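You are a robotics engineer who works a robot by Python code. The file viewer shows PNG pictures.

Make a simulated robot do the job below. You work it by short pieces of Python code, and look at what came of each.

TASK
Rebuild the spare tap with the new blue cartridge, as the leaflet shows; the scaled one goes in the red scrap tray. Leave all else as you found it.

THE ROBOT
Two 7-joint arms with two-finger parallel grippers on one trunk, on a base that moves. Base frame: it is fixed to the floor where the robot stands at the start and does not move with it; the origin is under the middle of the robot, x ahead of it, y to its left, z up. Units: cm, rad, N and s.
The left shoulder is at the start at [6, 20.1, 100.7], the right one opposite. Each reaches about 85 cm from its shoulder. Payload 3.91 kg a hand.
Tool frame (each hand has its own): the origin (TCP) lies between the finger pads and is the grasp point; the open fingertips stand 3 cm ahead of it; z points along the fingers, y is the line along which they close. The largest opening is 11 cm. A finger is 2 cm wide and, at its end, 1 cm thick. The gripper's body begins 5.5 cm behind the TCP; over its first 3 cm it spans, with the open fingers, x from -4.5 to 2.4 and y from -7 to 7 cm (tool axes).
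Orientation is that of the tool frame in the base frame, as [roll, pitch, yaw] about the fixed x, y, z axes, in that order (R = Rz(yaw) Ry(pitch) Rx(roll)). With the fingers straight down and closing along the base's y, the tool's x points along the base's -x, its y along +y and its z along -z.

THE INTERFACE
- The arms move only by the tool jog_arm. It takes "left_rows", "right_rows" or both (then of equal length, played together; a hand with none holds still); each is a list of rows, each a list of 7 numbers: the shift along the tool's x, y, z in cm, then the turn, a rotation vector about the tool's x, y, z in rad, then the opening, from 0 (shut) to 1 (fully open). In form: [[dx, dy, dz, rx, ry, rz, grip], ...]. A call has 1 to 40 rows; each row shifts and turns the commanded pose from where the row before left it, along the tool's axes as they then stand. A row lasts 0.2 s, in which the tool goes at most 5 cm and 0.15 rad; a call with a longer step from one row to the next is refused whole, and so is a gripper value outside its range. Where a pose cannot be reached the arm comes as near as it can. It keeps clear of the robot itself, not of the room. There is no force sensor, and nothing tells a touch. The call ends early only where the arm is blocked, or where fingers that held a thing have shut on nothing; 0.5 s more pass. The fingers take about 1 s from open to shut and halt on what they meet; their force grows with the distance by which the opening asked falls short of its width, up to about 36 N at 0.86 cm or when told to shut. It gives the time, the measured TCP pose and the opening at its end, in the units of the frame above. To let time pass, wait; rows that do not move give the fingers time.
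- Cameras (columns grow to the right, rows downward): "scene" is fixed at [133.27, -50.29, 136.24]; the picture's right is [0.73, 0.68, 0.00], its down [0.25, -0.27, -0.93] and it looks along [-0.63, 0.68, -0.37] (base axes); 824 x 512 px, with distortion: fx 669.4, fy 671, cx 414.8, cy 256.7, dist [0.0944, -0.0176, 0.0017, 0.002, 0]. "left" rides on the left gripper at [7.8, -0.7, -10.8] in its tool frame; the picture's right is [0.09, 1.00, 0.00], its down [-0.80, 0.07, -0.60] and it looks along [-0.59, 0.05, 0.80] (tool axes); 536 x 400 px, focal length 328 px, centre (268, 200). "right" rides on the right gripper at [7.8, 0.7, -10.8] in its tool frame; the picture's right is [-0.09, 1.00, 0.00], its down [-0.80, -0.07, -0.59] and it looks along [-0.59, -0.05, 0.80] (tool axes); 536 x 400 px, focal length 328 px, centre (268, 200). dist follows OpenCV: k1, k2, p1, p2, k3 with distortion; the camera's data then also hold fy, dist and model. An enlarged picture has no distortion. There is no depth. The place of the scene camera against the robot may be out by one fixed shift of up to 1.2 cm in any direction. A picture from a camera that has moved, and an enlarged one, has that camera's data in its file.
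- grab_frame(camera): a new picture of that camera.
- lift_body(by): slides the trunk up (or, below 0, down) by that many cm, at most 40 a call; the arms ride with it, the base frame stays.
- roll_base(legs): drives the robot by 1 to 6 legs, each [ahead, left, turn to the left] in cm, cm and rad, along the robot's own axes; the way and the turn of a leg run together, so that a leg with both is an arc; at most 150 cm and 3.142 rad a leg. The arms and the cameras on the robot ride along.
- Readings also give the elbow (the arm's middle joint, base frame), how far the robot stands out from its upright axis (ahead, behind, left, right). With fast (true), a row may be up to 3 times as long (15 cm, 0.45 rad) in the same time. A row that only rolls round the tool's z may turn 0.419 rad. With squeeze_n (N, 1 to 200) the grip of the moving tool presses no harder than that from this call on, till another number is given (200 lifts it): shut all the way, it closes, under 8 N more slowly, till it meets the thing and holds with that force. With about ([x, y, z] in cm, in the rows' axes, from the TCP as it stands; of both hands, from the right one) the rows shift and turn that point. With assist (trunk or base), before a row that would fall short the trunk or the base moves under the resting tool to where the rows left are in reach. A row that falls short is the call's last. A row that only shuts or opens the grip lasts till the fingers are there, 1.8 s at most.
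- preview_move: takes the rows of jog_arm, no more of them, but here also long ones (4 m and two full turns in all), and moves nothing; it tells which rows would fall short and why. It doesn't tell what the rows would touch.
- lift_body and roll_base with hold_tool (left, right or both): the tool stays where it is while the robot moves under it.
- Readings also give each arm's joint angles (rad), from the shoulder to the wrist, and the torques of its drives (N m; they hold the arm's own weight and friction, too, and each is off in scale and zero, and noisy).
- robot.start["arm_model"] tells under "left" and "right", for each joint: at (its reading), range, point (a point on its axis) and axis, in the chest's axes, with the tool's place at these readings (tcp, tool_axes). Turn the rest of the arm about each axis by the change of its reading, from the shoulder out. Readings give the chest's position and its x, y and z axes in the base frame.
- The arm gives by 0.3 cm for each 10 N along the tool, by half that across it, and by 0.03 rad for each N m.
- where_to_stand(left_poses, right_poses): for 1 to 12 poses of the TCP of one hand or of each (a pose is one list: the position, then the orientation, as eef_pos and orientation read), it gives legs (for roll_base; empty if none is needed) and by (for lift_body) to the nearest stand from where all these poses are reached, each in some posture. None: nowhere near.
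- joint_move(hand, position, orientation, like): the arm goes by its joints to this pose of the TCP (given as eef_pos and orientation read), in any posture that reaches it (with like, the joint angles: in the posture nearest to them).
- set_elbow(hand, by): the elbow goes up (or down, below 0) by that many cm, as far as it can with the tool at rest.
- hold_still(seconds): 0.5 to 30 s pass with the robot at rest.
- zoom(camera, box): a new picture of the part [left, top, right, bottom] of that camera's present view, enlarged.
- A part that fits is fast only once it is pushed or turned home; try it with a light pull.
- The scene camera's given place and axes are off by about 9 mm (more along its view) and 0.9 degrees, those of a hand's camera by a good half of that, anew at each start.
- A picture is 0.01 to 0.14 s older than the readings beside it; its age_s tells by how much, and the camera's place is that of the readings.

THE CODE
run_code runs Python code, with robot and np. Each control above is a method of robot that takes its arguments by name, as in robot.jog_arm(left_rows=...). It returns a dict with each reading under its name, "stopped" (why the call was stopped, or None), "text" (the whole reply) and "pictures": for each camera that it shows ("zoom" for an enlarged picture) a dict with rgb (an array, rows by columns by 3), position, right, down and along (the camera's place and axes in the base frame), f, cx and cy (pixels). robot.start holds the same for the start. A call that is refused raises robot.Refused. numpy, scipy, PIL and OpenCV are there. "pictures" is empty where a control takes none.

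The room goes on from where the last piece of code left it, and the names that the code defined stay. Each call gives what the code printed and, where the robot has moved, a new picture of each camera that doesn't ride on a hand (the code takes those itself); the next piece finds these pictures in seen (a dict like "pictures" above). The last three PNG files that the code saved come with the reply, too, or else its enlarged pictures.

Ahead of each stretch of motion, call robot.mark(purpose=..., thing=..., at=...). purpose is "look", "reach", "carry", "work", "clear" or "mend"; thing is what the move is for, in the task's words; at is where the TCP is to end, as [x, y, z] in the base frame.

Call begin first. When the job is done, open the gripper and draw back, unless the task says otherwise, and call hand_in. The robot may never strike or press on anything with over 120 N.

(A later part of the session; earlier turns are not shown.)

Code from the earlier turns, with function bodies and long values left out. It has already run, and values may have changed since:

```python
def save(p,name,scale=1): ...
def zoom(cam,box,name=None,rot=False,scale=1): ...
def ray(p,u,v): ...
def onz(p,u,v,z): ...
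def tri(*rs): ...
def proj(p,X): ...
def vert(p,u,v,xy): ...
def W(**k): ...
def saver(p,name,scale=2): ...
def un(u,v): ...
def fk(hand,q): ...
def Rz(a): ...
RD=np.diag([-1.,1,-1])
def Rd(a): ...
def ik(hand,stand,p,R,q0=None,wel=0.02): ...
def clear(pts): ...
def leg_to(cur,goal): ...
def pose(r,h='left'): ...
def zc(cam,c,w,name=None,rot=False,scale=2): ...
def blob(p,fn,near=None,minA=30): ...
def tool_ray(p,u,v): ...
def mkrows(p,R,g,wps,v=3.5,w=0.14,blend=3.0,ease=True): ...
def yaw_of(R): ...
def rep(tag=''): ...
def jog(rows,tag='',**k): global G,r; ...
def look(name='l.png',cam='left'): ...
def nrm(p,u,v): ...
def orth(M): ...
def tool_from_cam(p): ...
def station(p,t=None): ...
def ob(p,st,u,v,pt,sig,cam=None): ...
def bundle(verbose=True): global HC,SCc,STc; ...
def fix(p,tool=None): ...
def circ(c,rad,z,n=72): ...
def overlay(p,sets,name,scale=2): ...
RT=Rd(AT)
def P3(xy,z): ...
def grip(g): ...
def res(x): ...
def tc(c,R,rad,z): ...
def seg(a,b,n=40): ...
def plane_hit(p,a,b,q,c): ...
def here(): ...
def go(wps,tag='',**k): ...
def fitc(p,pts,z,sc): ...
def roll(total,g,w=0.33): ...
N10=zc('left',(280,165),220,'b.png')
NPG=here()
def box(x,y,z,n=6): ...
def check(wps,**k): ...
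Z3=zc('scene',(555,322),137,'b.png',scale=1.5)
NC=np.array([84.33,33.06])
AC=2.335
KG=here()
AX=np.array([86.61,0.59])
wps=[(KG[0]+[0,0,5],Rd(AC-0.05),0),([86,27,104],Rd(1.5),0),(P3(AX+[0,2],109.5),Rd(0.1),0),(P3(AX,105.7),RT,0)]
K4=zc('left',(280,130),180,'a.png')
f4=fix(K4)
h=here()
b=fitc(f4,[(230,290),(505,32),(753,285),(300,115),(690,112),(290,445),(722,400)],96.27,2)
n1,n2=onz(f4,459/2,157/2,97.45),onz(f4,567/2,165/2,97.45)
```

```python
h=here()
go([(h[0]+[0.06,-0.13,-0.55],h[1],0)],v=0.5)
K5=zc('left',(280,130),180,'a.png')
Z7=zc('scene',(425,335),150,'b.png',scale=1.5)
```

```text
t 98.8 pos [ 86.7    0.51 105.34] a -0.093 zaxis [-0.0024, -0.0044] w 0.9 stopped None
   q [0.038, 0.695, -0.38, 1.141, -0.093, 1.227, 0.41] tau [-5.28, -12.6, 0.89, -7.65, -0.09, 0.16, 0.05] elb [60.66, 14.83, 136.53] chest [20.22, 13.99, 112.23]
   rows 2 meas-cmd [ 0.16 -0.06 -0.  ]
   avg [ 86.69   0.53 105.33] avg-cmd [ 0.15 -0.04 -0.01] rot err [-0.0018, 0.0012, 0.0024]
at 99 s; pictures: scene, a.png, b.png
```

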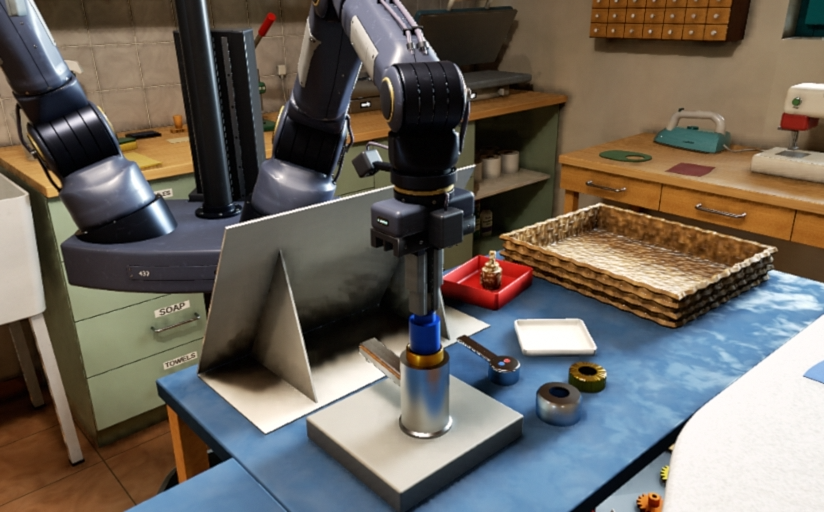

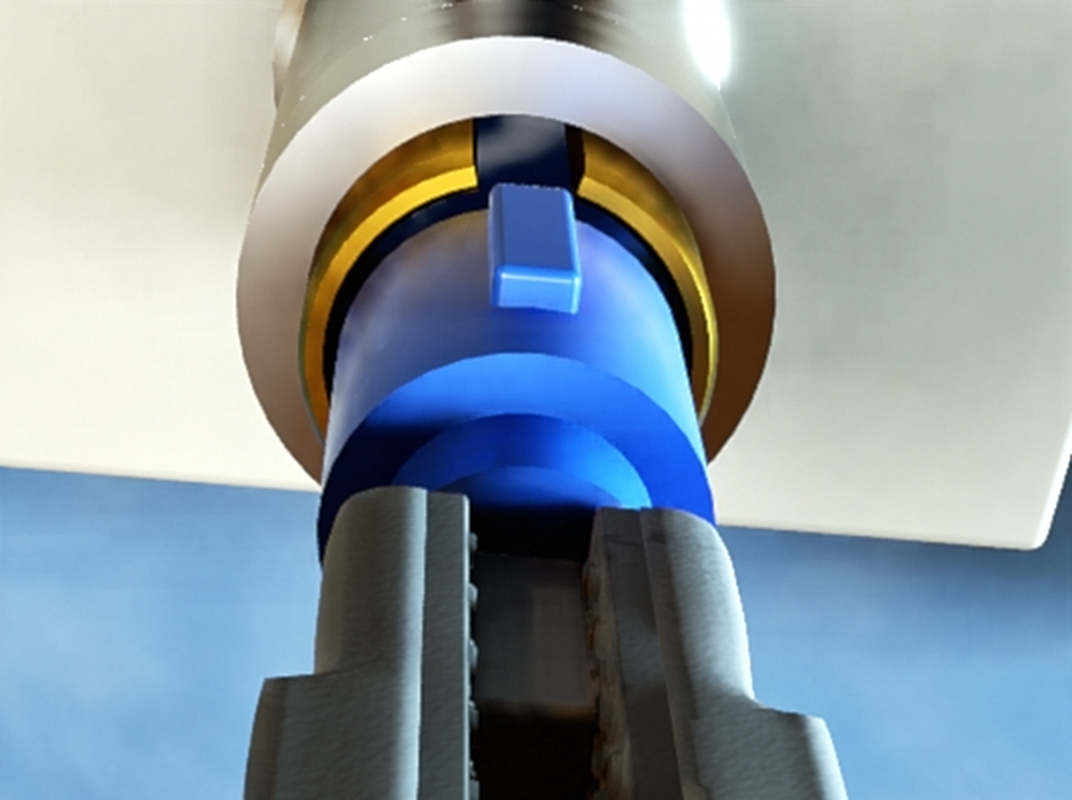

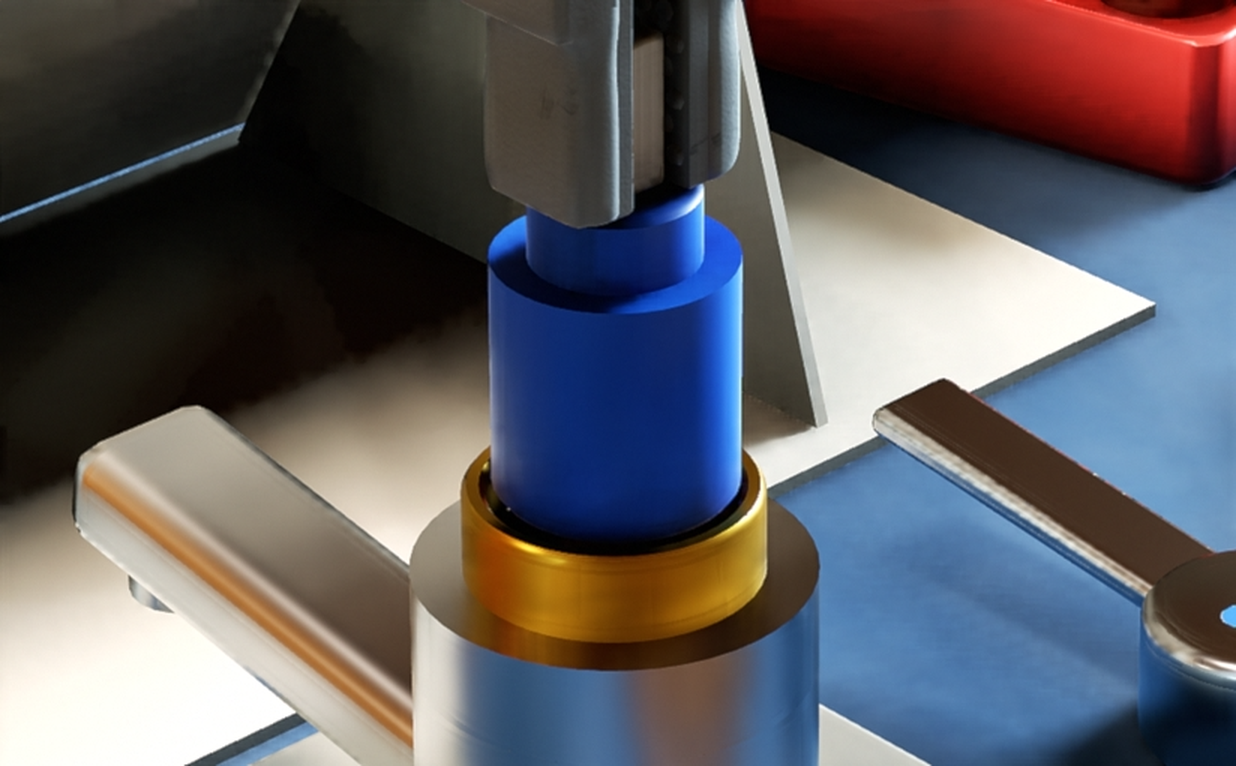

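```python
h=here()
robot.mark(purpose='work',thing='new blue cartridge',at=P3(AX,102.4).tolist())
go([(h[0]+[-0.05,0.02,-0.9],h[1],0)],v=0.4)
h2=here()
if h2[0][2]<h[0][2]-0.7:
    go([(P3(h2[0],102.15),h2[1],0)],v=0.55)
K6=zc('left',(280,130),180,'a.png')
Z8=zc('scene',(425,335),150,'b.png',scale=1.5)
```

```text
t 99.8 pos [ 86.58   0.54 104.36] a -0.093 zaxis [-0.0022, -0.0024] w 0.9 stopped None
   q [0.044, 0.703, -0.379, 1.154, -0.093, 1.206, 0.41] tau [-4.85, -12.82, 1.04, -7.54, -0.07, 0.09, 0.06] elb [60.74, 14.73, 136.19] chest [20.22, 13.99, 112.23]
   rows 4 meas-cmd [-0.06 -0.01 -0.07]
   avg [ 86.59   0.57 104.4 ] avg-cmd [-0.05  0.02 -0.03] rot err [0.0019, 0.0001, -0.0013]
 t 101.3 pos [ 86.6    0.56 102.37] a -0.093 zaxis [-0.0002, -0.0026] w 0.9 stopped None
   q [0.056, 0.726, -0.377, 1.18, -0.089, 1.155, 0.41] tau [-4.17, -10.11, 1.13, -5.68, 0.02, -0.01, 0.01] elb [61.46, 14.76, 135.54] chest [20.33, 13.8, 112.22]
   rows 6 meas-cmd [ 0.01 -0.01  0.22]
   avg [ 86.57   0.58 102.43] avg-cmd [-0.02  0.01  0.28] rot err [-0.0003, -0.0024, -0.0004]
at 101 s; pictures: scene, a.png, b.png
```

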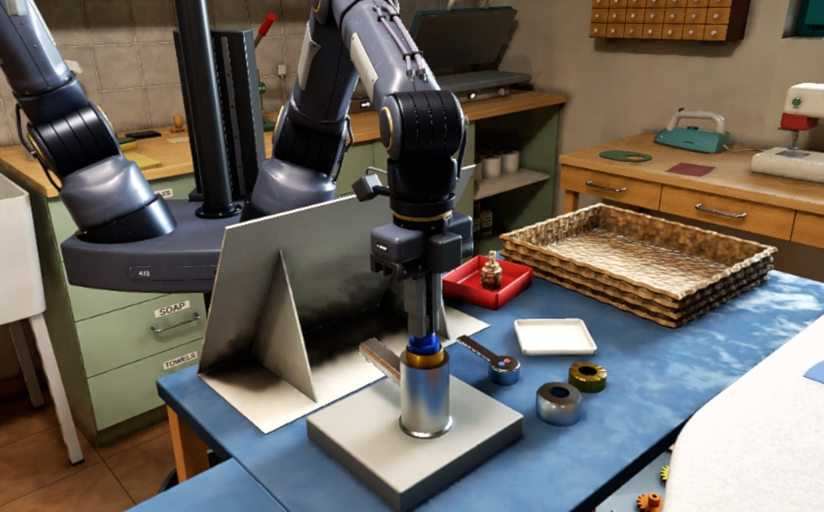

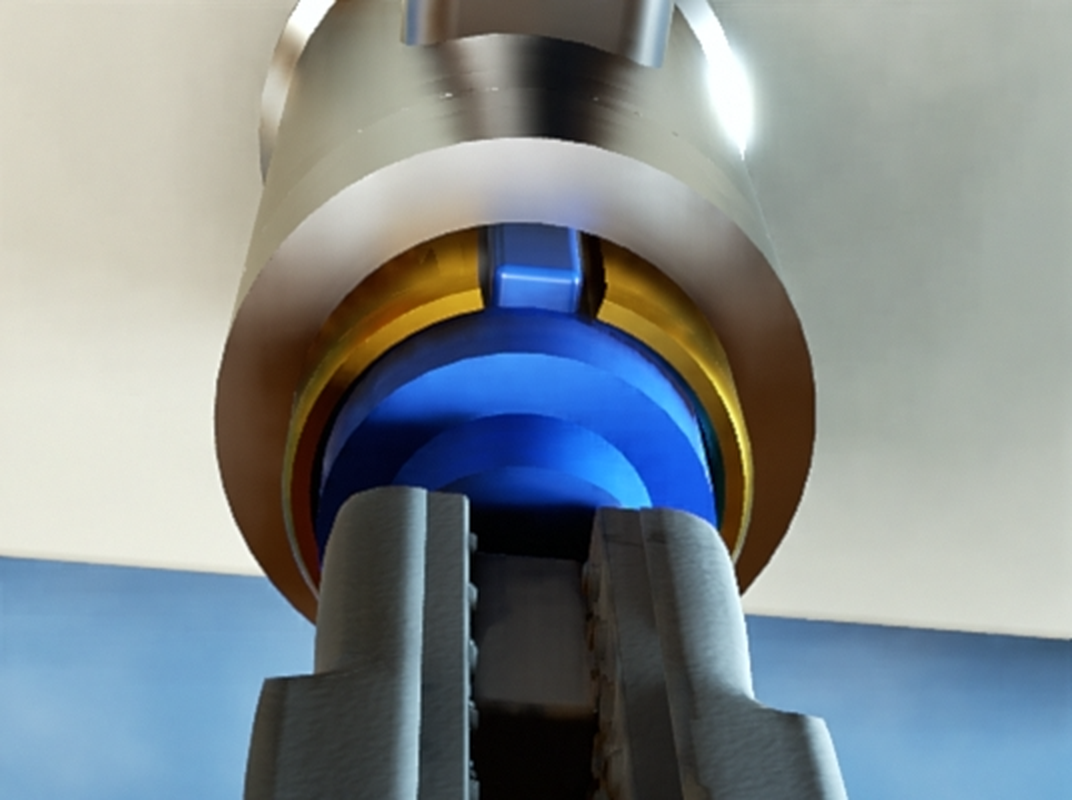

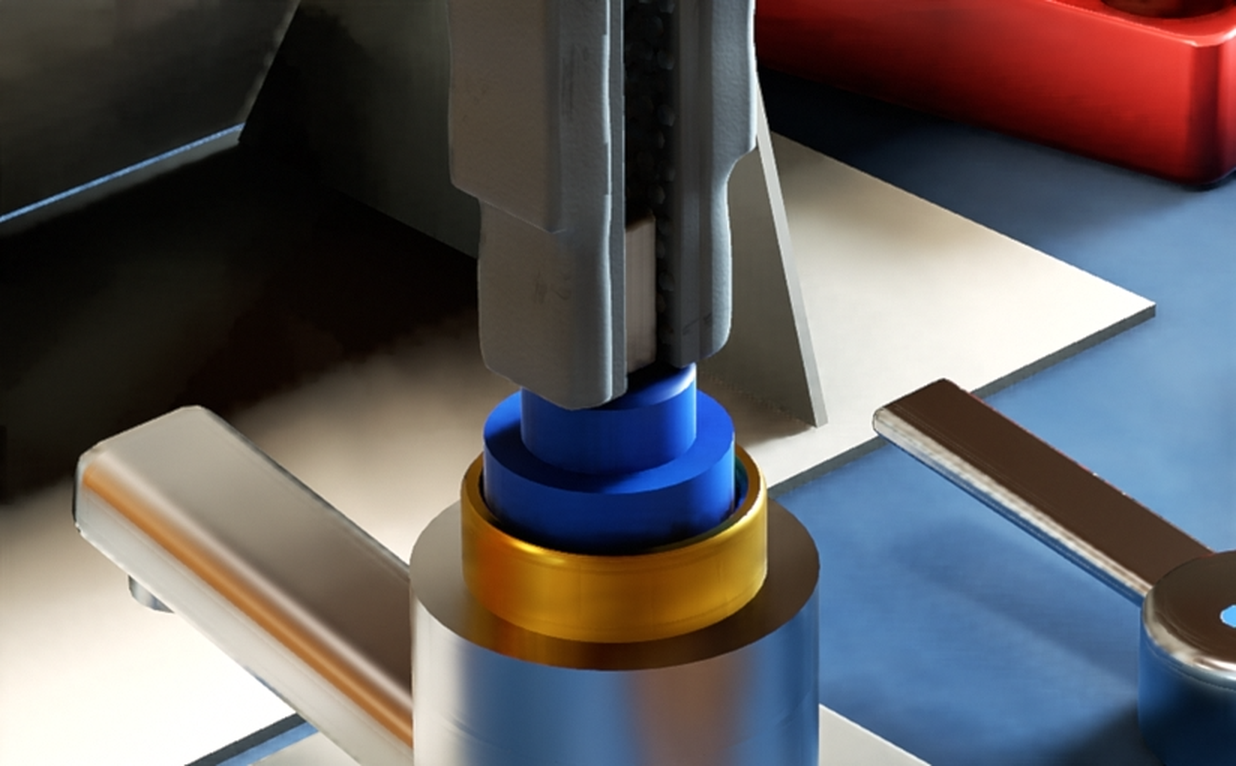

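```python
fZ=fix(Z3)
print('dish edge',onz(fZ,360/1.5,692/1.5,84.05),onz(fZ,965/1.5,686/1.5,84.05))
nc=fitc(fix(N10,(np.zeros(3),RD)),[(389,470),(528,364),(666,478),(430,394),(625,398),(425,562),(630,565)],-1.36,2);print('nut in hand',nc)
robot.mark(purpose='clear',thing='new blue cartridge',at=P3(AX,107).tolist())
jog(grip(0.3))
h=here()
AN=0.9
robot.mark(purpose='reach',thing='nut',at=NPG[0].tolist())
go([(h[0]+[0,0,6],RT,0.36),([92,20,103],Rd(0.55),0.6),(P3(NPG[0],97),Rd(AN-0.05),0.6),(P3(NPG[0],91),Rd(AN),0.6)],blend=3.5,w=0.148)
M0=zc('left',(280,125),170,'a.png')
Z9=zc('scene',(425,335),150,'b.png',scale=1.5)
```

```text
dish edge [83.83 26.22 84.05] [91.22 33.13 84.05]
nut in hand [-0.02 -0.01  1.29]
 t 102.4 pos [ 86.51   0.62 102.13] a -0.093 zaxis [-0.0022, -0.0024] w 3.29 stopped None
   q [0.056, 0.728, -0.377, 1.183, -0.089, 1.15, 0.41] tau [-5.56, -13.05, 0.88, -6.85, -0.07, 0.08, 0.09] elb [61.14, 14.52, 135.35] chest [20.23, 13.94, 112.22]
 t 105.7 pos [94.29 25.97 90.94] a 0.904 zaxis [0.0017, 0.0012] w 6.59 stopped None
   q [0.546, 0.848, -0.532, 1.107, 0.199, 0.986, 0.752] tau [-4.29, -15.37, 0.0, -5.88, -0.09, 0.01, -0.03] elb [68.0, 21.88, 128.64] chest [20.24, 13.94, 112.28]
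   rows 14 meas-cmd [ 0.29  0.   -0.06]
   avg [94.24 26.01 90.99] avg-cmd [ 0.24  0.05 -0.01] rot err [0.0009, -0.0019, 0.0037]
at 106 s; pictures: scene, a.png, b.png
```

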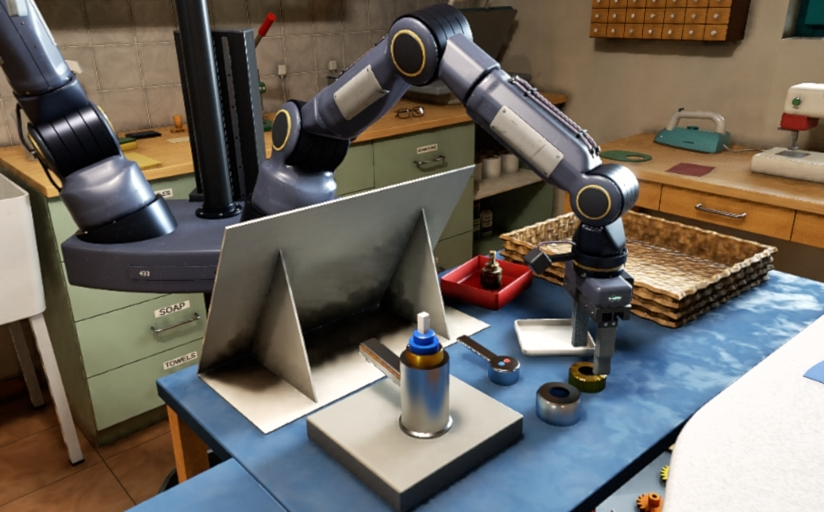

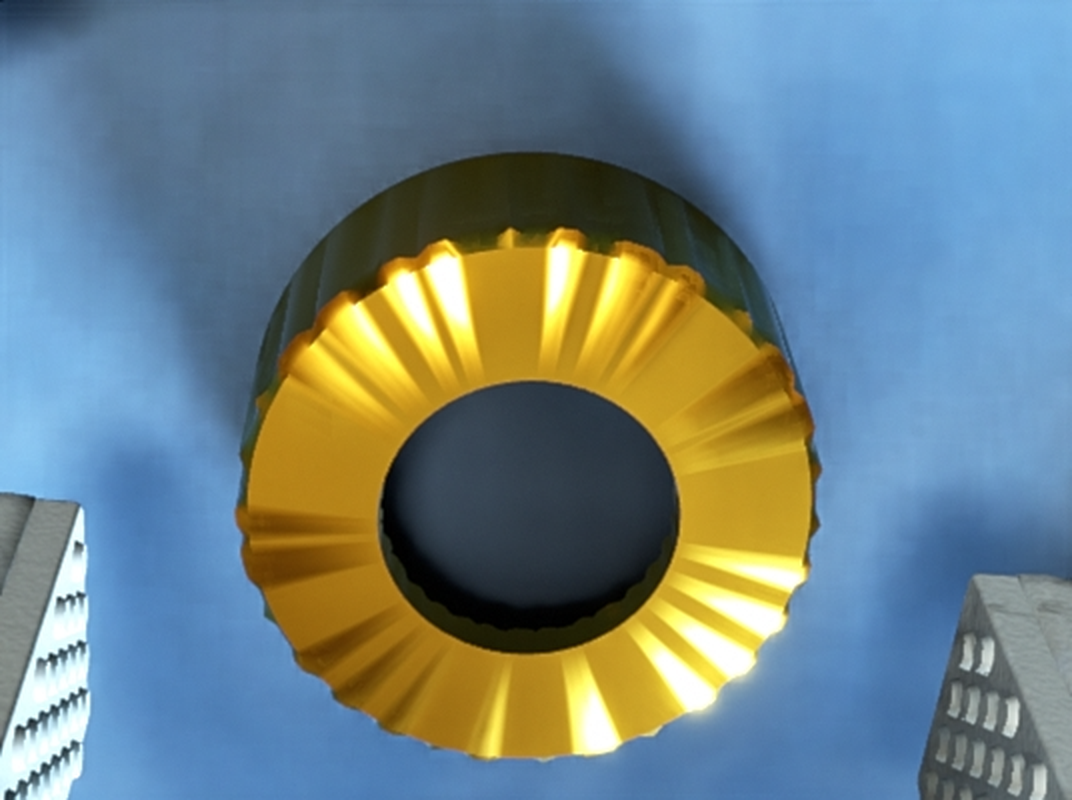

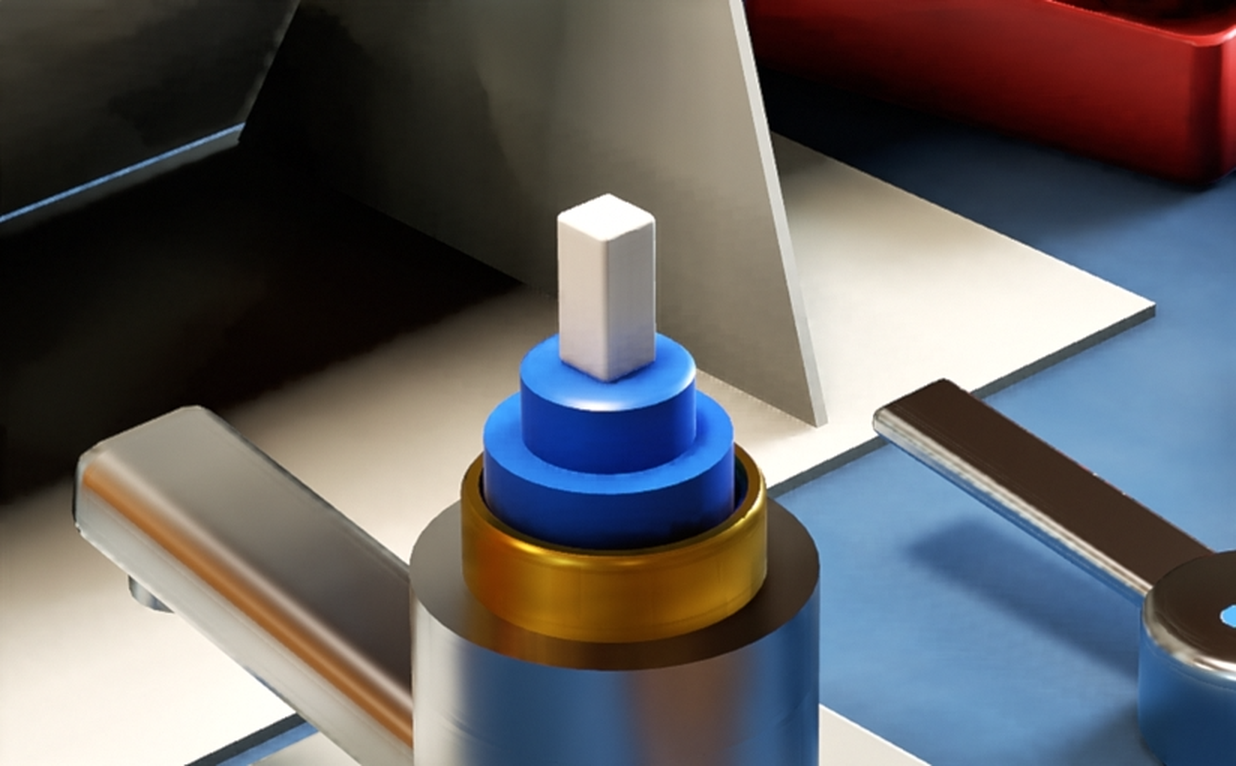

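```python
nn=fitc(fix(M0),[(378,520),(535,380),(680,515),(525,654),(425,420),(638,422),(422,615),(635,612)],85.95,2);print(nn)
go([(P3((nn[:2]+NPG[0][:2])/2,87.3),Rd(AN),0.58)],v=1.5,post=grip(0))
MG=here()
M1=zc('left',(280,165),220,'a.png')
robot.mark(purpose='carry',thing='nut',at=P3(AX,100.6).tolist())
go([(MG[0]+[0,0,7],Rd(AN),0),([91,15,106],None,0),(P3(AX+[0.1,0.3],109),None,0),(P3(AX,102.3),Rd(AN),0)],blend=2.8,v=3.2)
M2=zc('left',(280,165),220,'b.png')
Z10=zc('scene',(425,335),150,'c.png',scale=1.5)
```

```text
[94.11 26.04  1.28]
 t 108.4 pos [93.94 25.97 87.29] a 0.903 zaxis [-0.0006, 0.0018] w 4.94 stopped None
   q [0.574, 0.908, -0.515, 1.115, 0.215, 0.92, 0.742] tau [-4.26, -15.54, -0.08, -6.12, -0.08, 0.07, 0.0] elb [69.07, 21.95, 126.91] chest [20.24, 13.94, 112.28]
   rows 5 meas-cmd [-0.11 -0.03 -0.01]
   avg [93.83 25.99 87.4 ] avg-cmd [-0.22 -0.01  0.1 ] rot err [0.0007, 0.0011, 0.0027]
 t 112.0 pos [ 86.45   0.45 102.24] a 0.899 zaxis [0.0019, -0.0002] w 4.94 stopped None
   q [-0.052, 0.756, -0.574, 1.196, 0.063, 1.14, 1.311] tau [-5.01, -13.36, 0.47, -6.89, 0.03, 0.03, 0.01] elb [60.18, 12.18, 135.66] chest [20.33, 13.86, 112.24]
   rows 16 meas-cmd [-0.16 -0.14 -0.06]
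   avg [ 86.41   0.46 102.25] avg-cmd [-0.2  -0.13 -0.05] rot err [-0.0026, -0.0028, -0.0015]
at 112 s; pictures: scene, a.png, b.png, c.png
```

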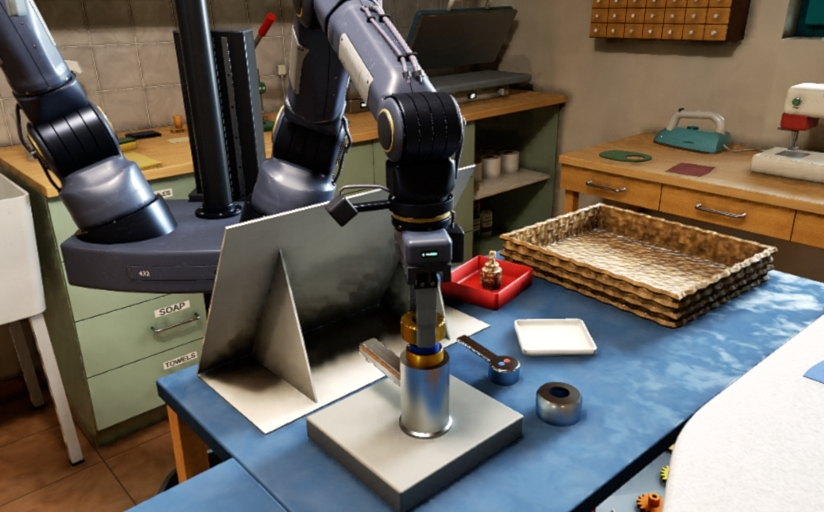

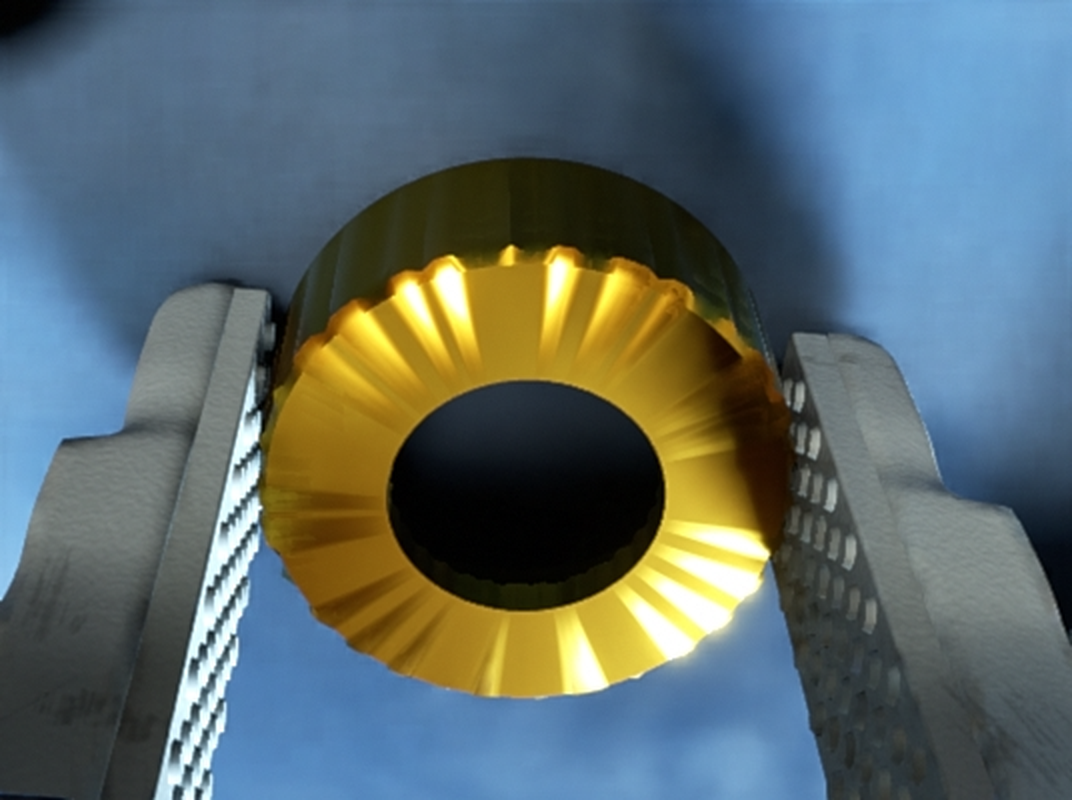

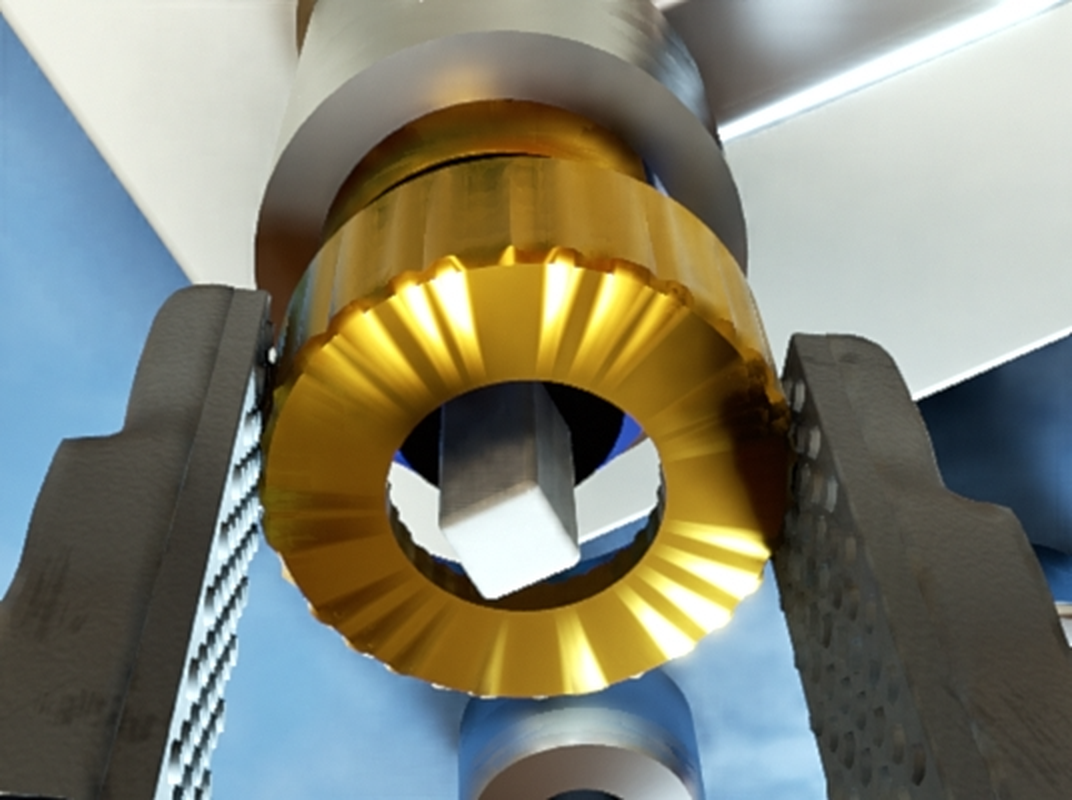

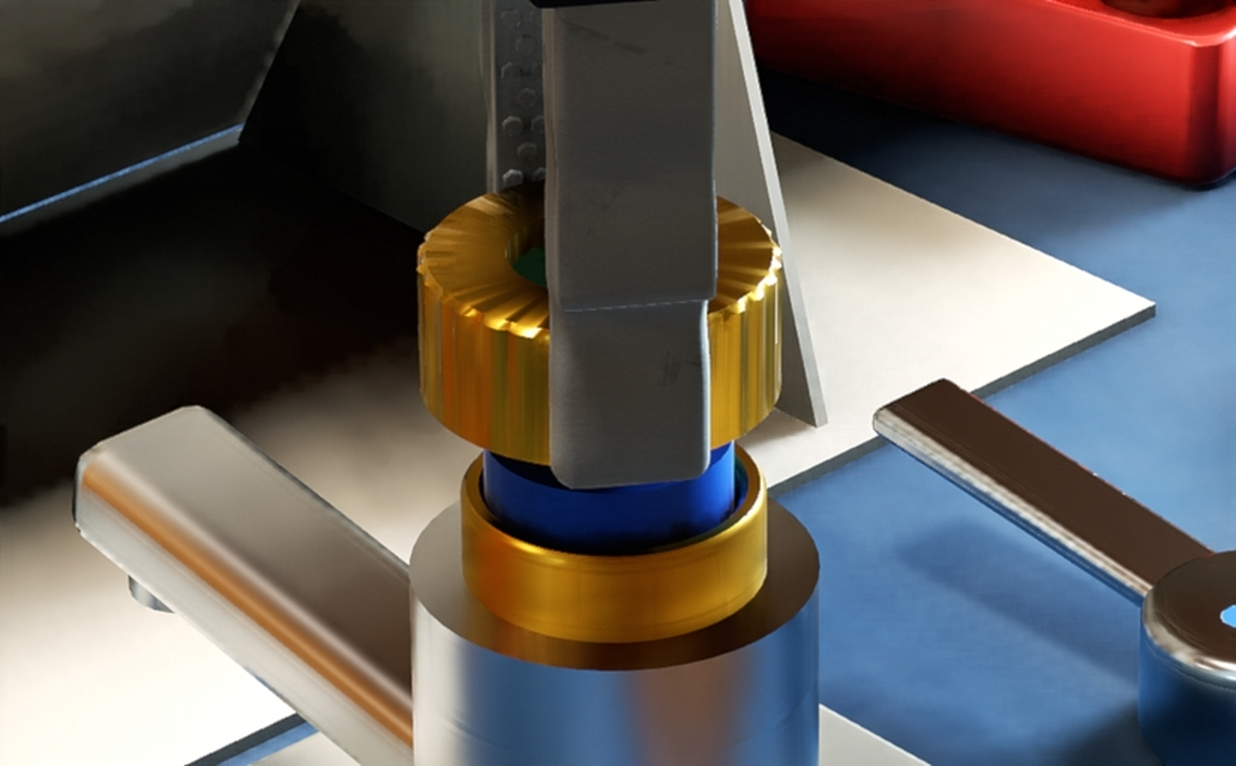

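```python
h=here();f=fix(M2)
pts=[(388,493),(532,380),(665,492),(522,609),(430,412),(625,413),(430,580),(625,578)]
nt=fitc(fix(M2,(np.zeros(3),RD)),pts,-1.38,2);print('nut in hand (world-like axes at a=0)',nt)
nw=fitc(f,pts,h[0][2]-1.38,2)
b=fitc(f,[(254,255),(515,31),(747,245),(330,100),(680,98),(280,160)],96.27,2)
st=onz(f,510/2,541/2,101.6)
print('nut',nw,'body',b,'stem',st)
fz=fix(Z10)
def lat(p,u,v,sc=1.5):
    o,d=ray(p,u/sc,v/sc);n=np.array([d[1],-d[0]]);n/=np.linalg.norm(n);return float(np.dot(o[:2]-AX,n))
print('scene lateral: nut',lat(fz,(421+781)/2,385),'neck',lat(fz,614,490),'body',lat(fz,(410+819)/2,565),'collar',lat(fz,(520+695)/2,372),'nut orig',lat(fz,(436+793)/2,530))
```

```text
nut in hand (world-like axes at a=0) [0.14 0.   1.28]
nut [86.5   0.57  1.28] body [86.66  0.46  2.83] stem [ 86.6    0.43 101.6 ]
scene lateral: nut -0.14595303617073216 neck 0.024687466438460367 body 0.024792348776174544 collar -0.05459063013665765 nut orig 0.02801375564790569
at 112 s; pictures: none, as the robot has not moved
```

```python
go([(h[0]+[0.21,-0.02,-0.95],Rd(AN),0)],v=0.5)
M3=zc('left',(280,165),220,'b.png')
Z11=zc('scene',(425,335),150,'c.png',scale=1.5)
```

```text
t 112.9 pos [ 86.55   0.54 101.44] a 0.899 zaxis [0.0019, -0.0002] w 4.94 stopped None
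   q [-0.04, 0.771, -0.571, 1.192, 0.068, 1.126, 1.306] tau [-4.79, -13.28, 0.37, -7.61, -0.01, 0.11, 0.01] elb [60.41, 12.01, 135.41] chest [20.32, 13.86, 112.24]
   rows 3 meas-cmd [-0.07  0.1   0.14]
   avg [ 86.59   0.5  101.47] avg-cmd [-0.03  0.06  0.17] rot err [-0.0014, -0.0018, -0.0024]
at 113 s; pictures: scene, b.png, c.png
```

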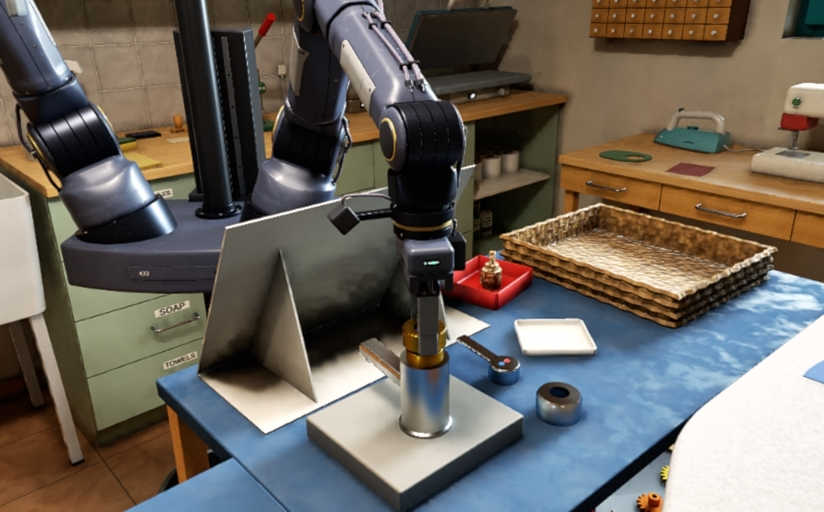

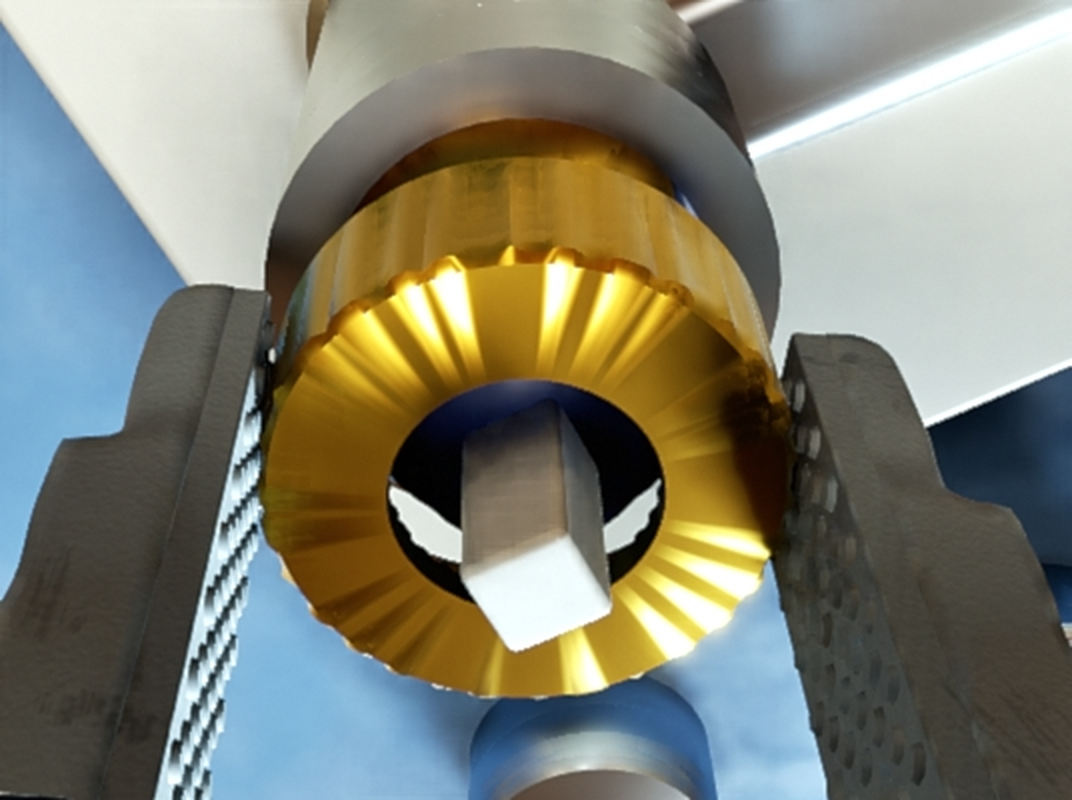

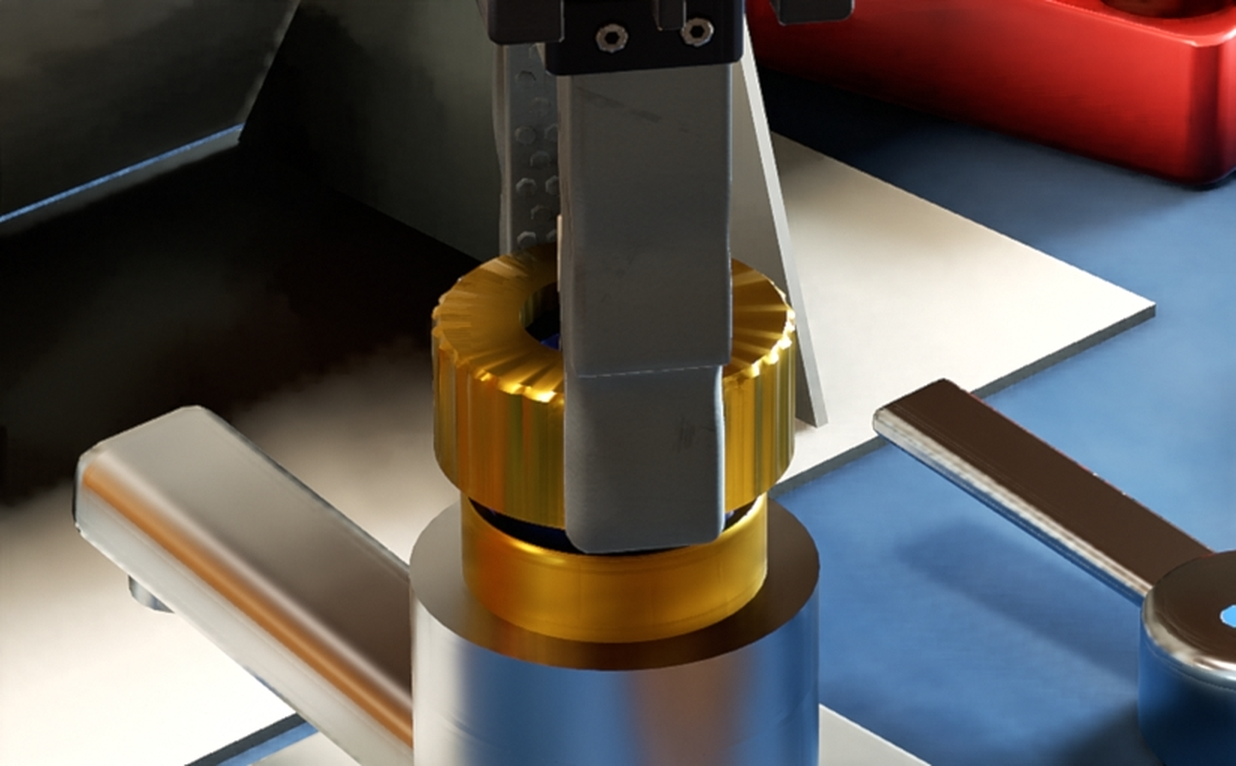

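```python
h=here()
go([(h[0]+[-0.06,-0.0,-1.05],h[1],0)],v=0.4)
M4=zc('left',(280,165),220,'b.png')
Z12=zc('scene',(425,335),150,'c.png',scale=1.5)
```

```text
t 114.1 pos [ 86.62   0.5  100.54] a 0.899 zaxis [-0.0011, -0.0004] w 4.92 stopped None
   q [-0.031, 0.785, -0.567, 1.197, 0.073, 1.11, 1.304] tau [-4.08, -11.08, 0.38, -6.14, -0.06, -0.18, -0.01] elb [60.74, 11.74, 134.76] chest [20.23, 13.89, 112.3]
   rows 4 meas-cmd [ 0.09 -0.    0.12]
   avg [ 86.63   0.51 100.56] avg-cmd [0.09 0.   0.14] rot err [-0.0006, 0.002, 0.0]
at 114 s; pictures: scene, b.png, c.png
```

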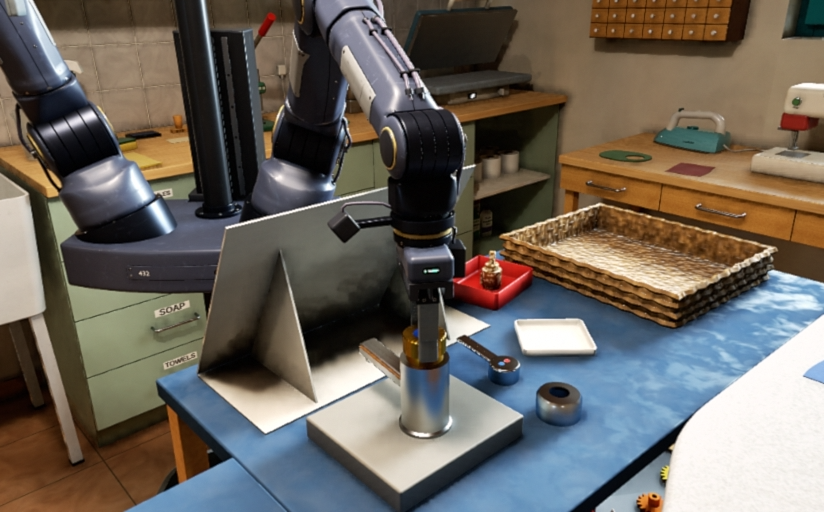

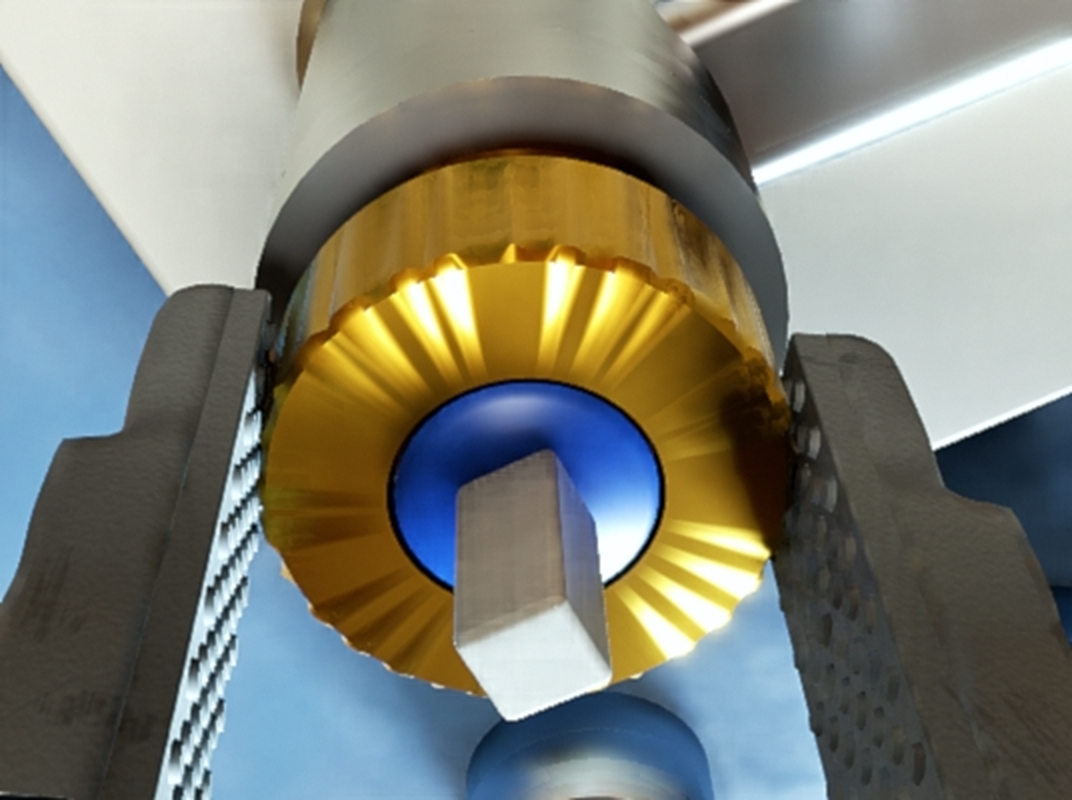

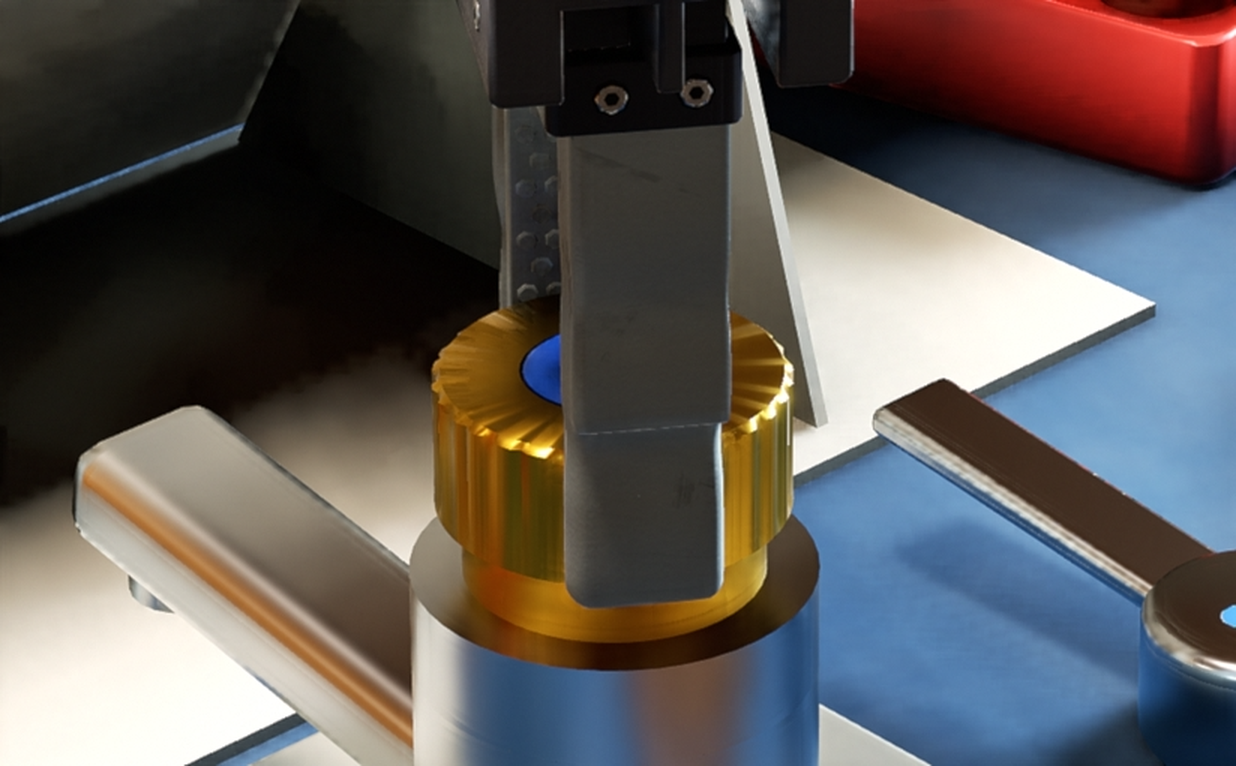

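```python
robot.mark(purpose='work',thing='nut',at=P3(AX,100.0).tolist())
rows=[[0,0,0.08,0,0,0.1,0]]+roll(-4.0,0,w=0.3)
try:
    jog(rows,about=[-0.14,0,0])
except robot.Refused as e:
    print('refused',e)
print(here()[0])
M5=zc('left',(280,165),220,'b.png')
Z13=zc('scene',(425,335),150,'c.png',scale=1.5)
```

```text
t 117.7 pos [ 86.6    0.61 100.26] a 3.081 zaxis [-0.002, 0.0005] w 4.92 stopped None
   q [0.433, 0.745, 0.283, 1.19, -0.574, 1.203, -2.426] tau [-3.38, -13.36, 1.73, -6.51, -0.64, -0.03, -0.01] elb [65.83, 21.1, 132.32] chest [20.26, 13.9, 112.29]
[ 86.61   0.61 100.32]
at 118 s; pictures: scene, b.png, c.png
```

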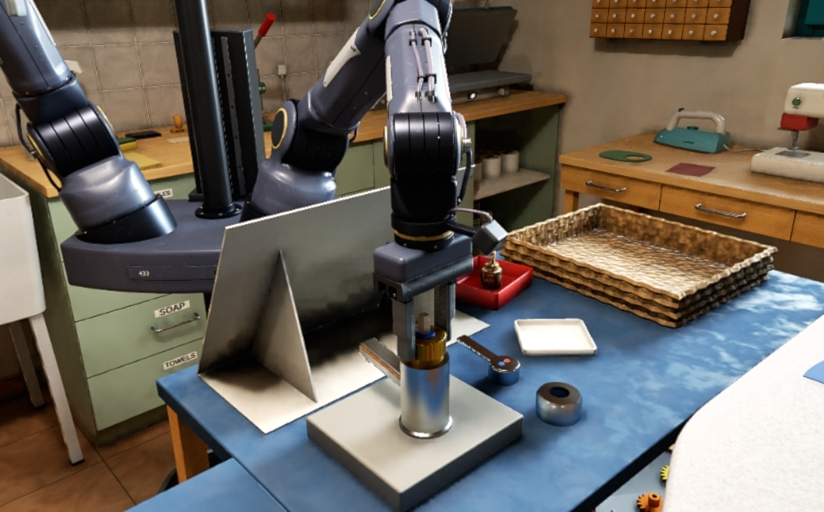

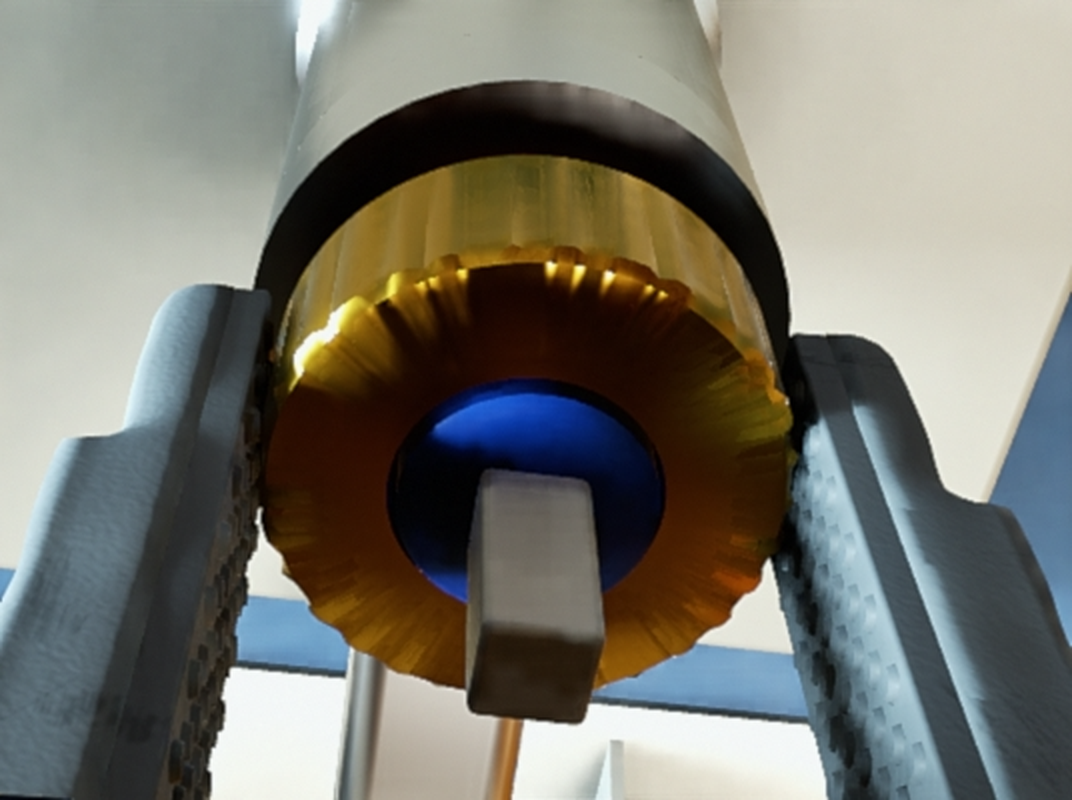

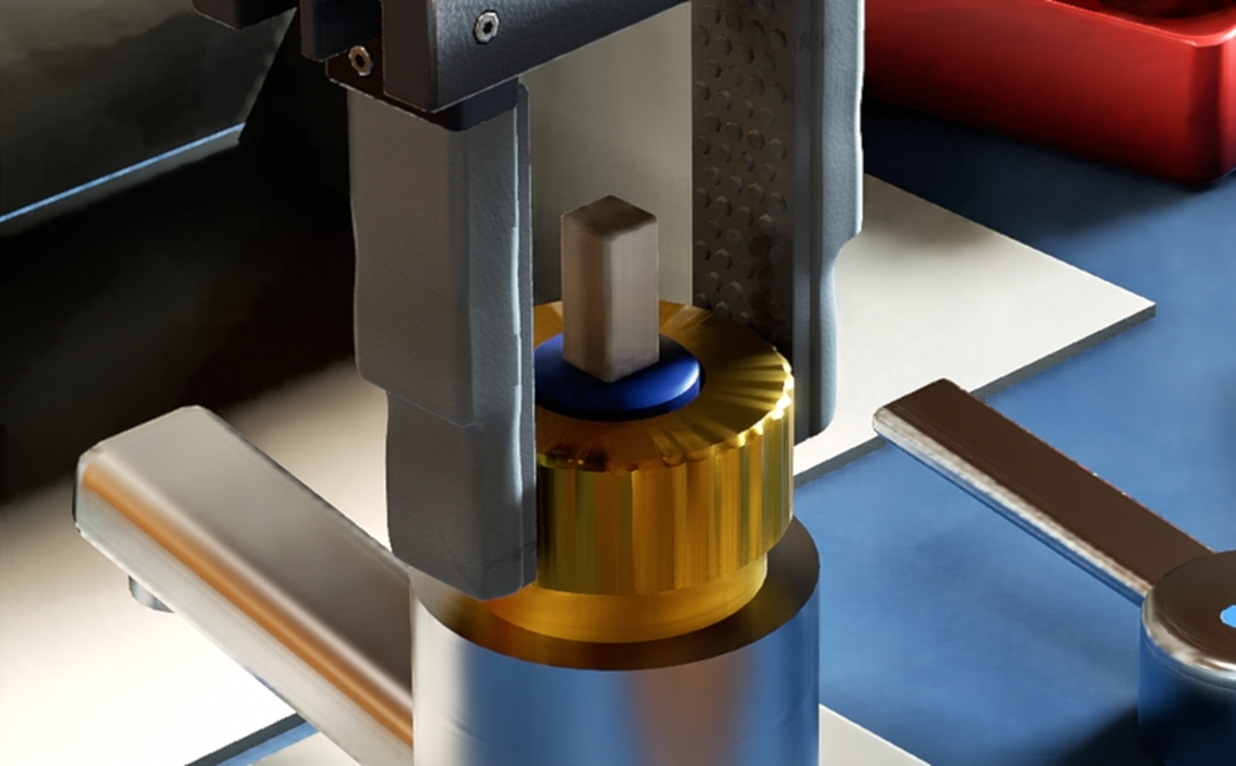

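```python
def regrip(z,a_to=2.35,back=5.55):
    jog(grip(0.6)+roll(back,0.6,w=0.4))
    go([(P3(AX,z),Rd(a_to),0.55)],post=grip(0))
AX=np.array([86.63,0.60])
regrip(100.38)
M6=zc('left',(280,165),220,'a.png')
jog([[0,0,0.12,0,0,0.1,0]]+roll(-5.45,0))
print(here()[0])
M7=zc('left',(280,165),220,'b.png')
Z14=zc('scene',(425,335),150,'c.png',scale=1.5)
```

```text
t 122.2 pos [ 86.75   0.66 100.12] a 2.350 zaxis [-0.0033, -0.0004] w 6.55 stopped None
   q [-0.164, 0.885, -0.878, 1.19, 0.356, 1.143, 2.587] tau [-4.99, -13.02, -0.41, -6.48, -0.09, 0.06, -0.05] elb [59.04, 7.64, 133.65] chest [20.28, 13.81, 112.14]
 t 123.4 pos [ 86.5    0.61 100.3 ] a 2.348 zaxis [0.0061, -0.001] w 4.97 stopped None
   q [-0.175, 0.878, -0.883, 1.204, 0.354, 1.133, 2.588] tau [-4.36, -12.82, -1.02, -7.03, -0.21, -0.12, -0.04] elb [58.78, 7.47, 134.3] chest [20.26, 13.8, 112.14]
   rows 2 meas-cmd [-0.13  0.01 -0.08]
   avg [ 86.54   0.6  100.39] avg-cmd [-0.09  0.    0.01] rot err [-0.0006, -0.0056, -0.0022]
 t 127.6 pos [ 86.6    0.69 100.12] a 3.076 zaxis [-0.0008, 0.0027] w 4.97 stopped None
   q [0.436, 0.744, 0.288, 1.199, -0.581, 1.196, -2.426] tau [-3.78, -14.93, 2.32, -7.05, -0.59, -0.04, -0.04] elb [65.74, 20.8, 132.22] chest [20.27, 13.83, 112.14]
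[ 86.59   0.6  100.21]
at 128 s; pictures: scene, a.png, b.png, c.png
```

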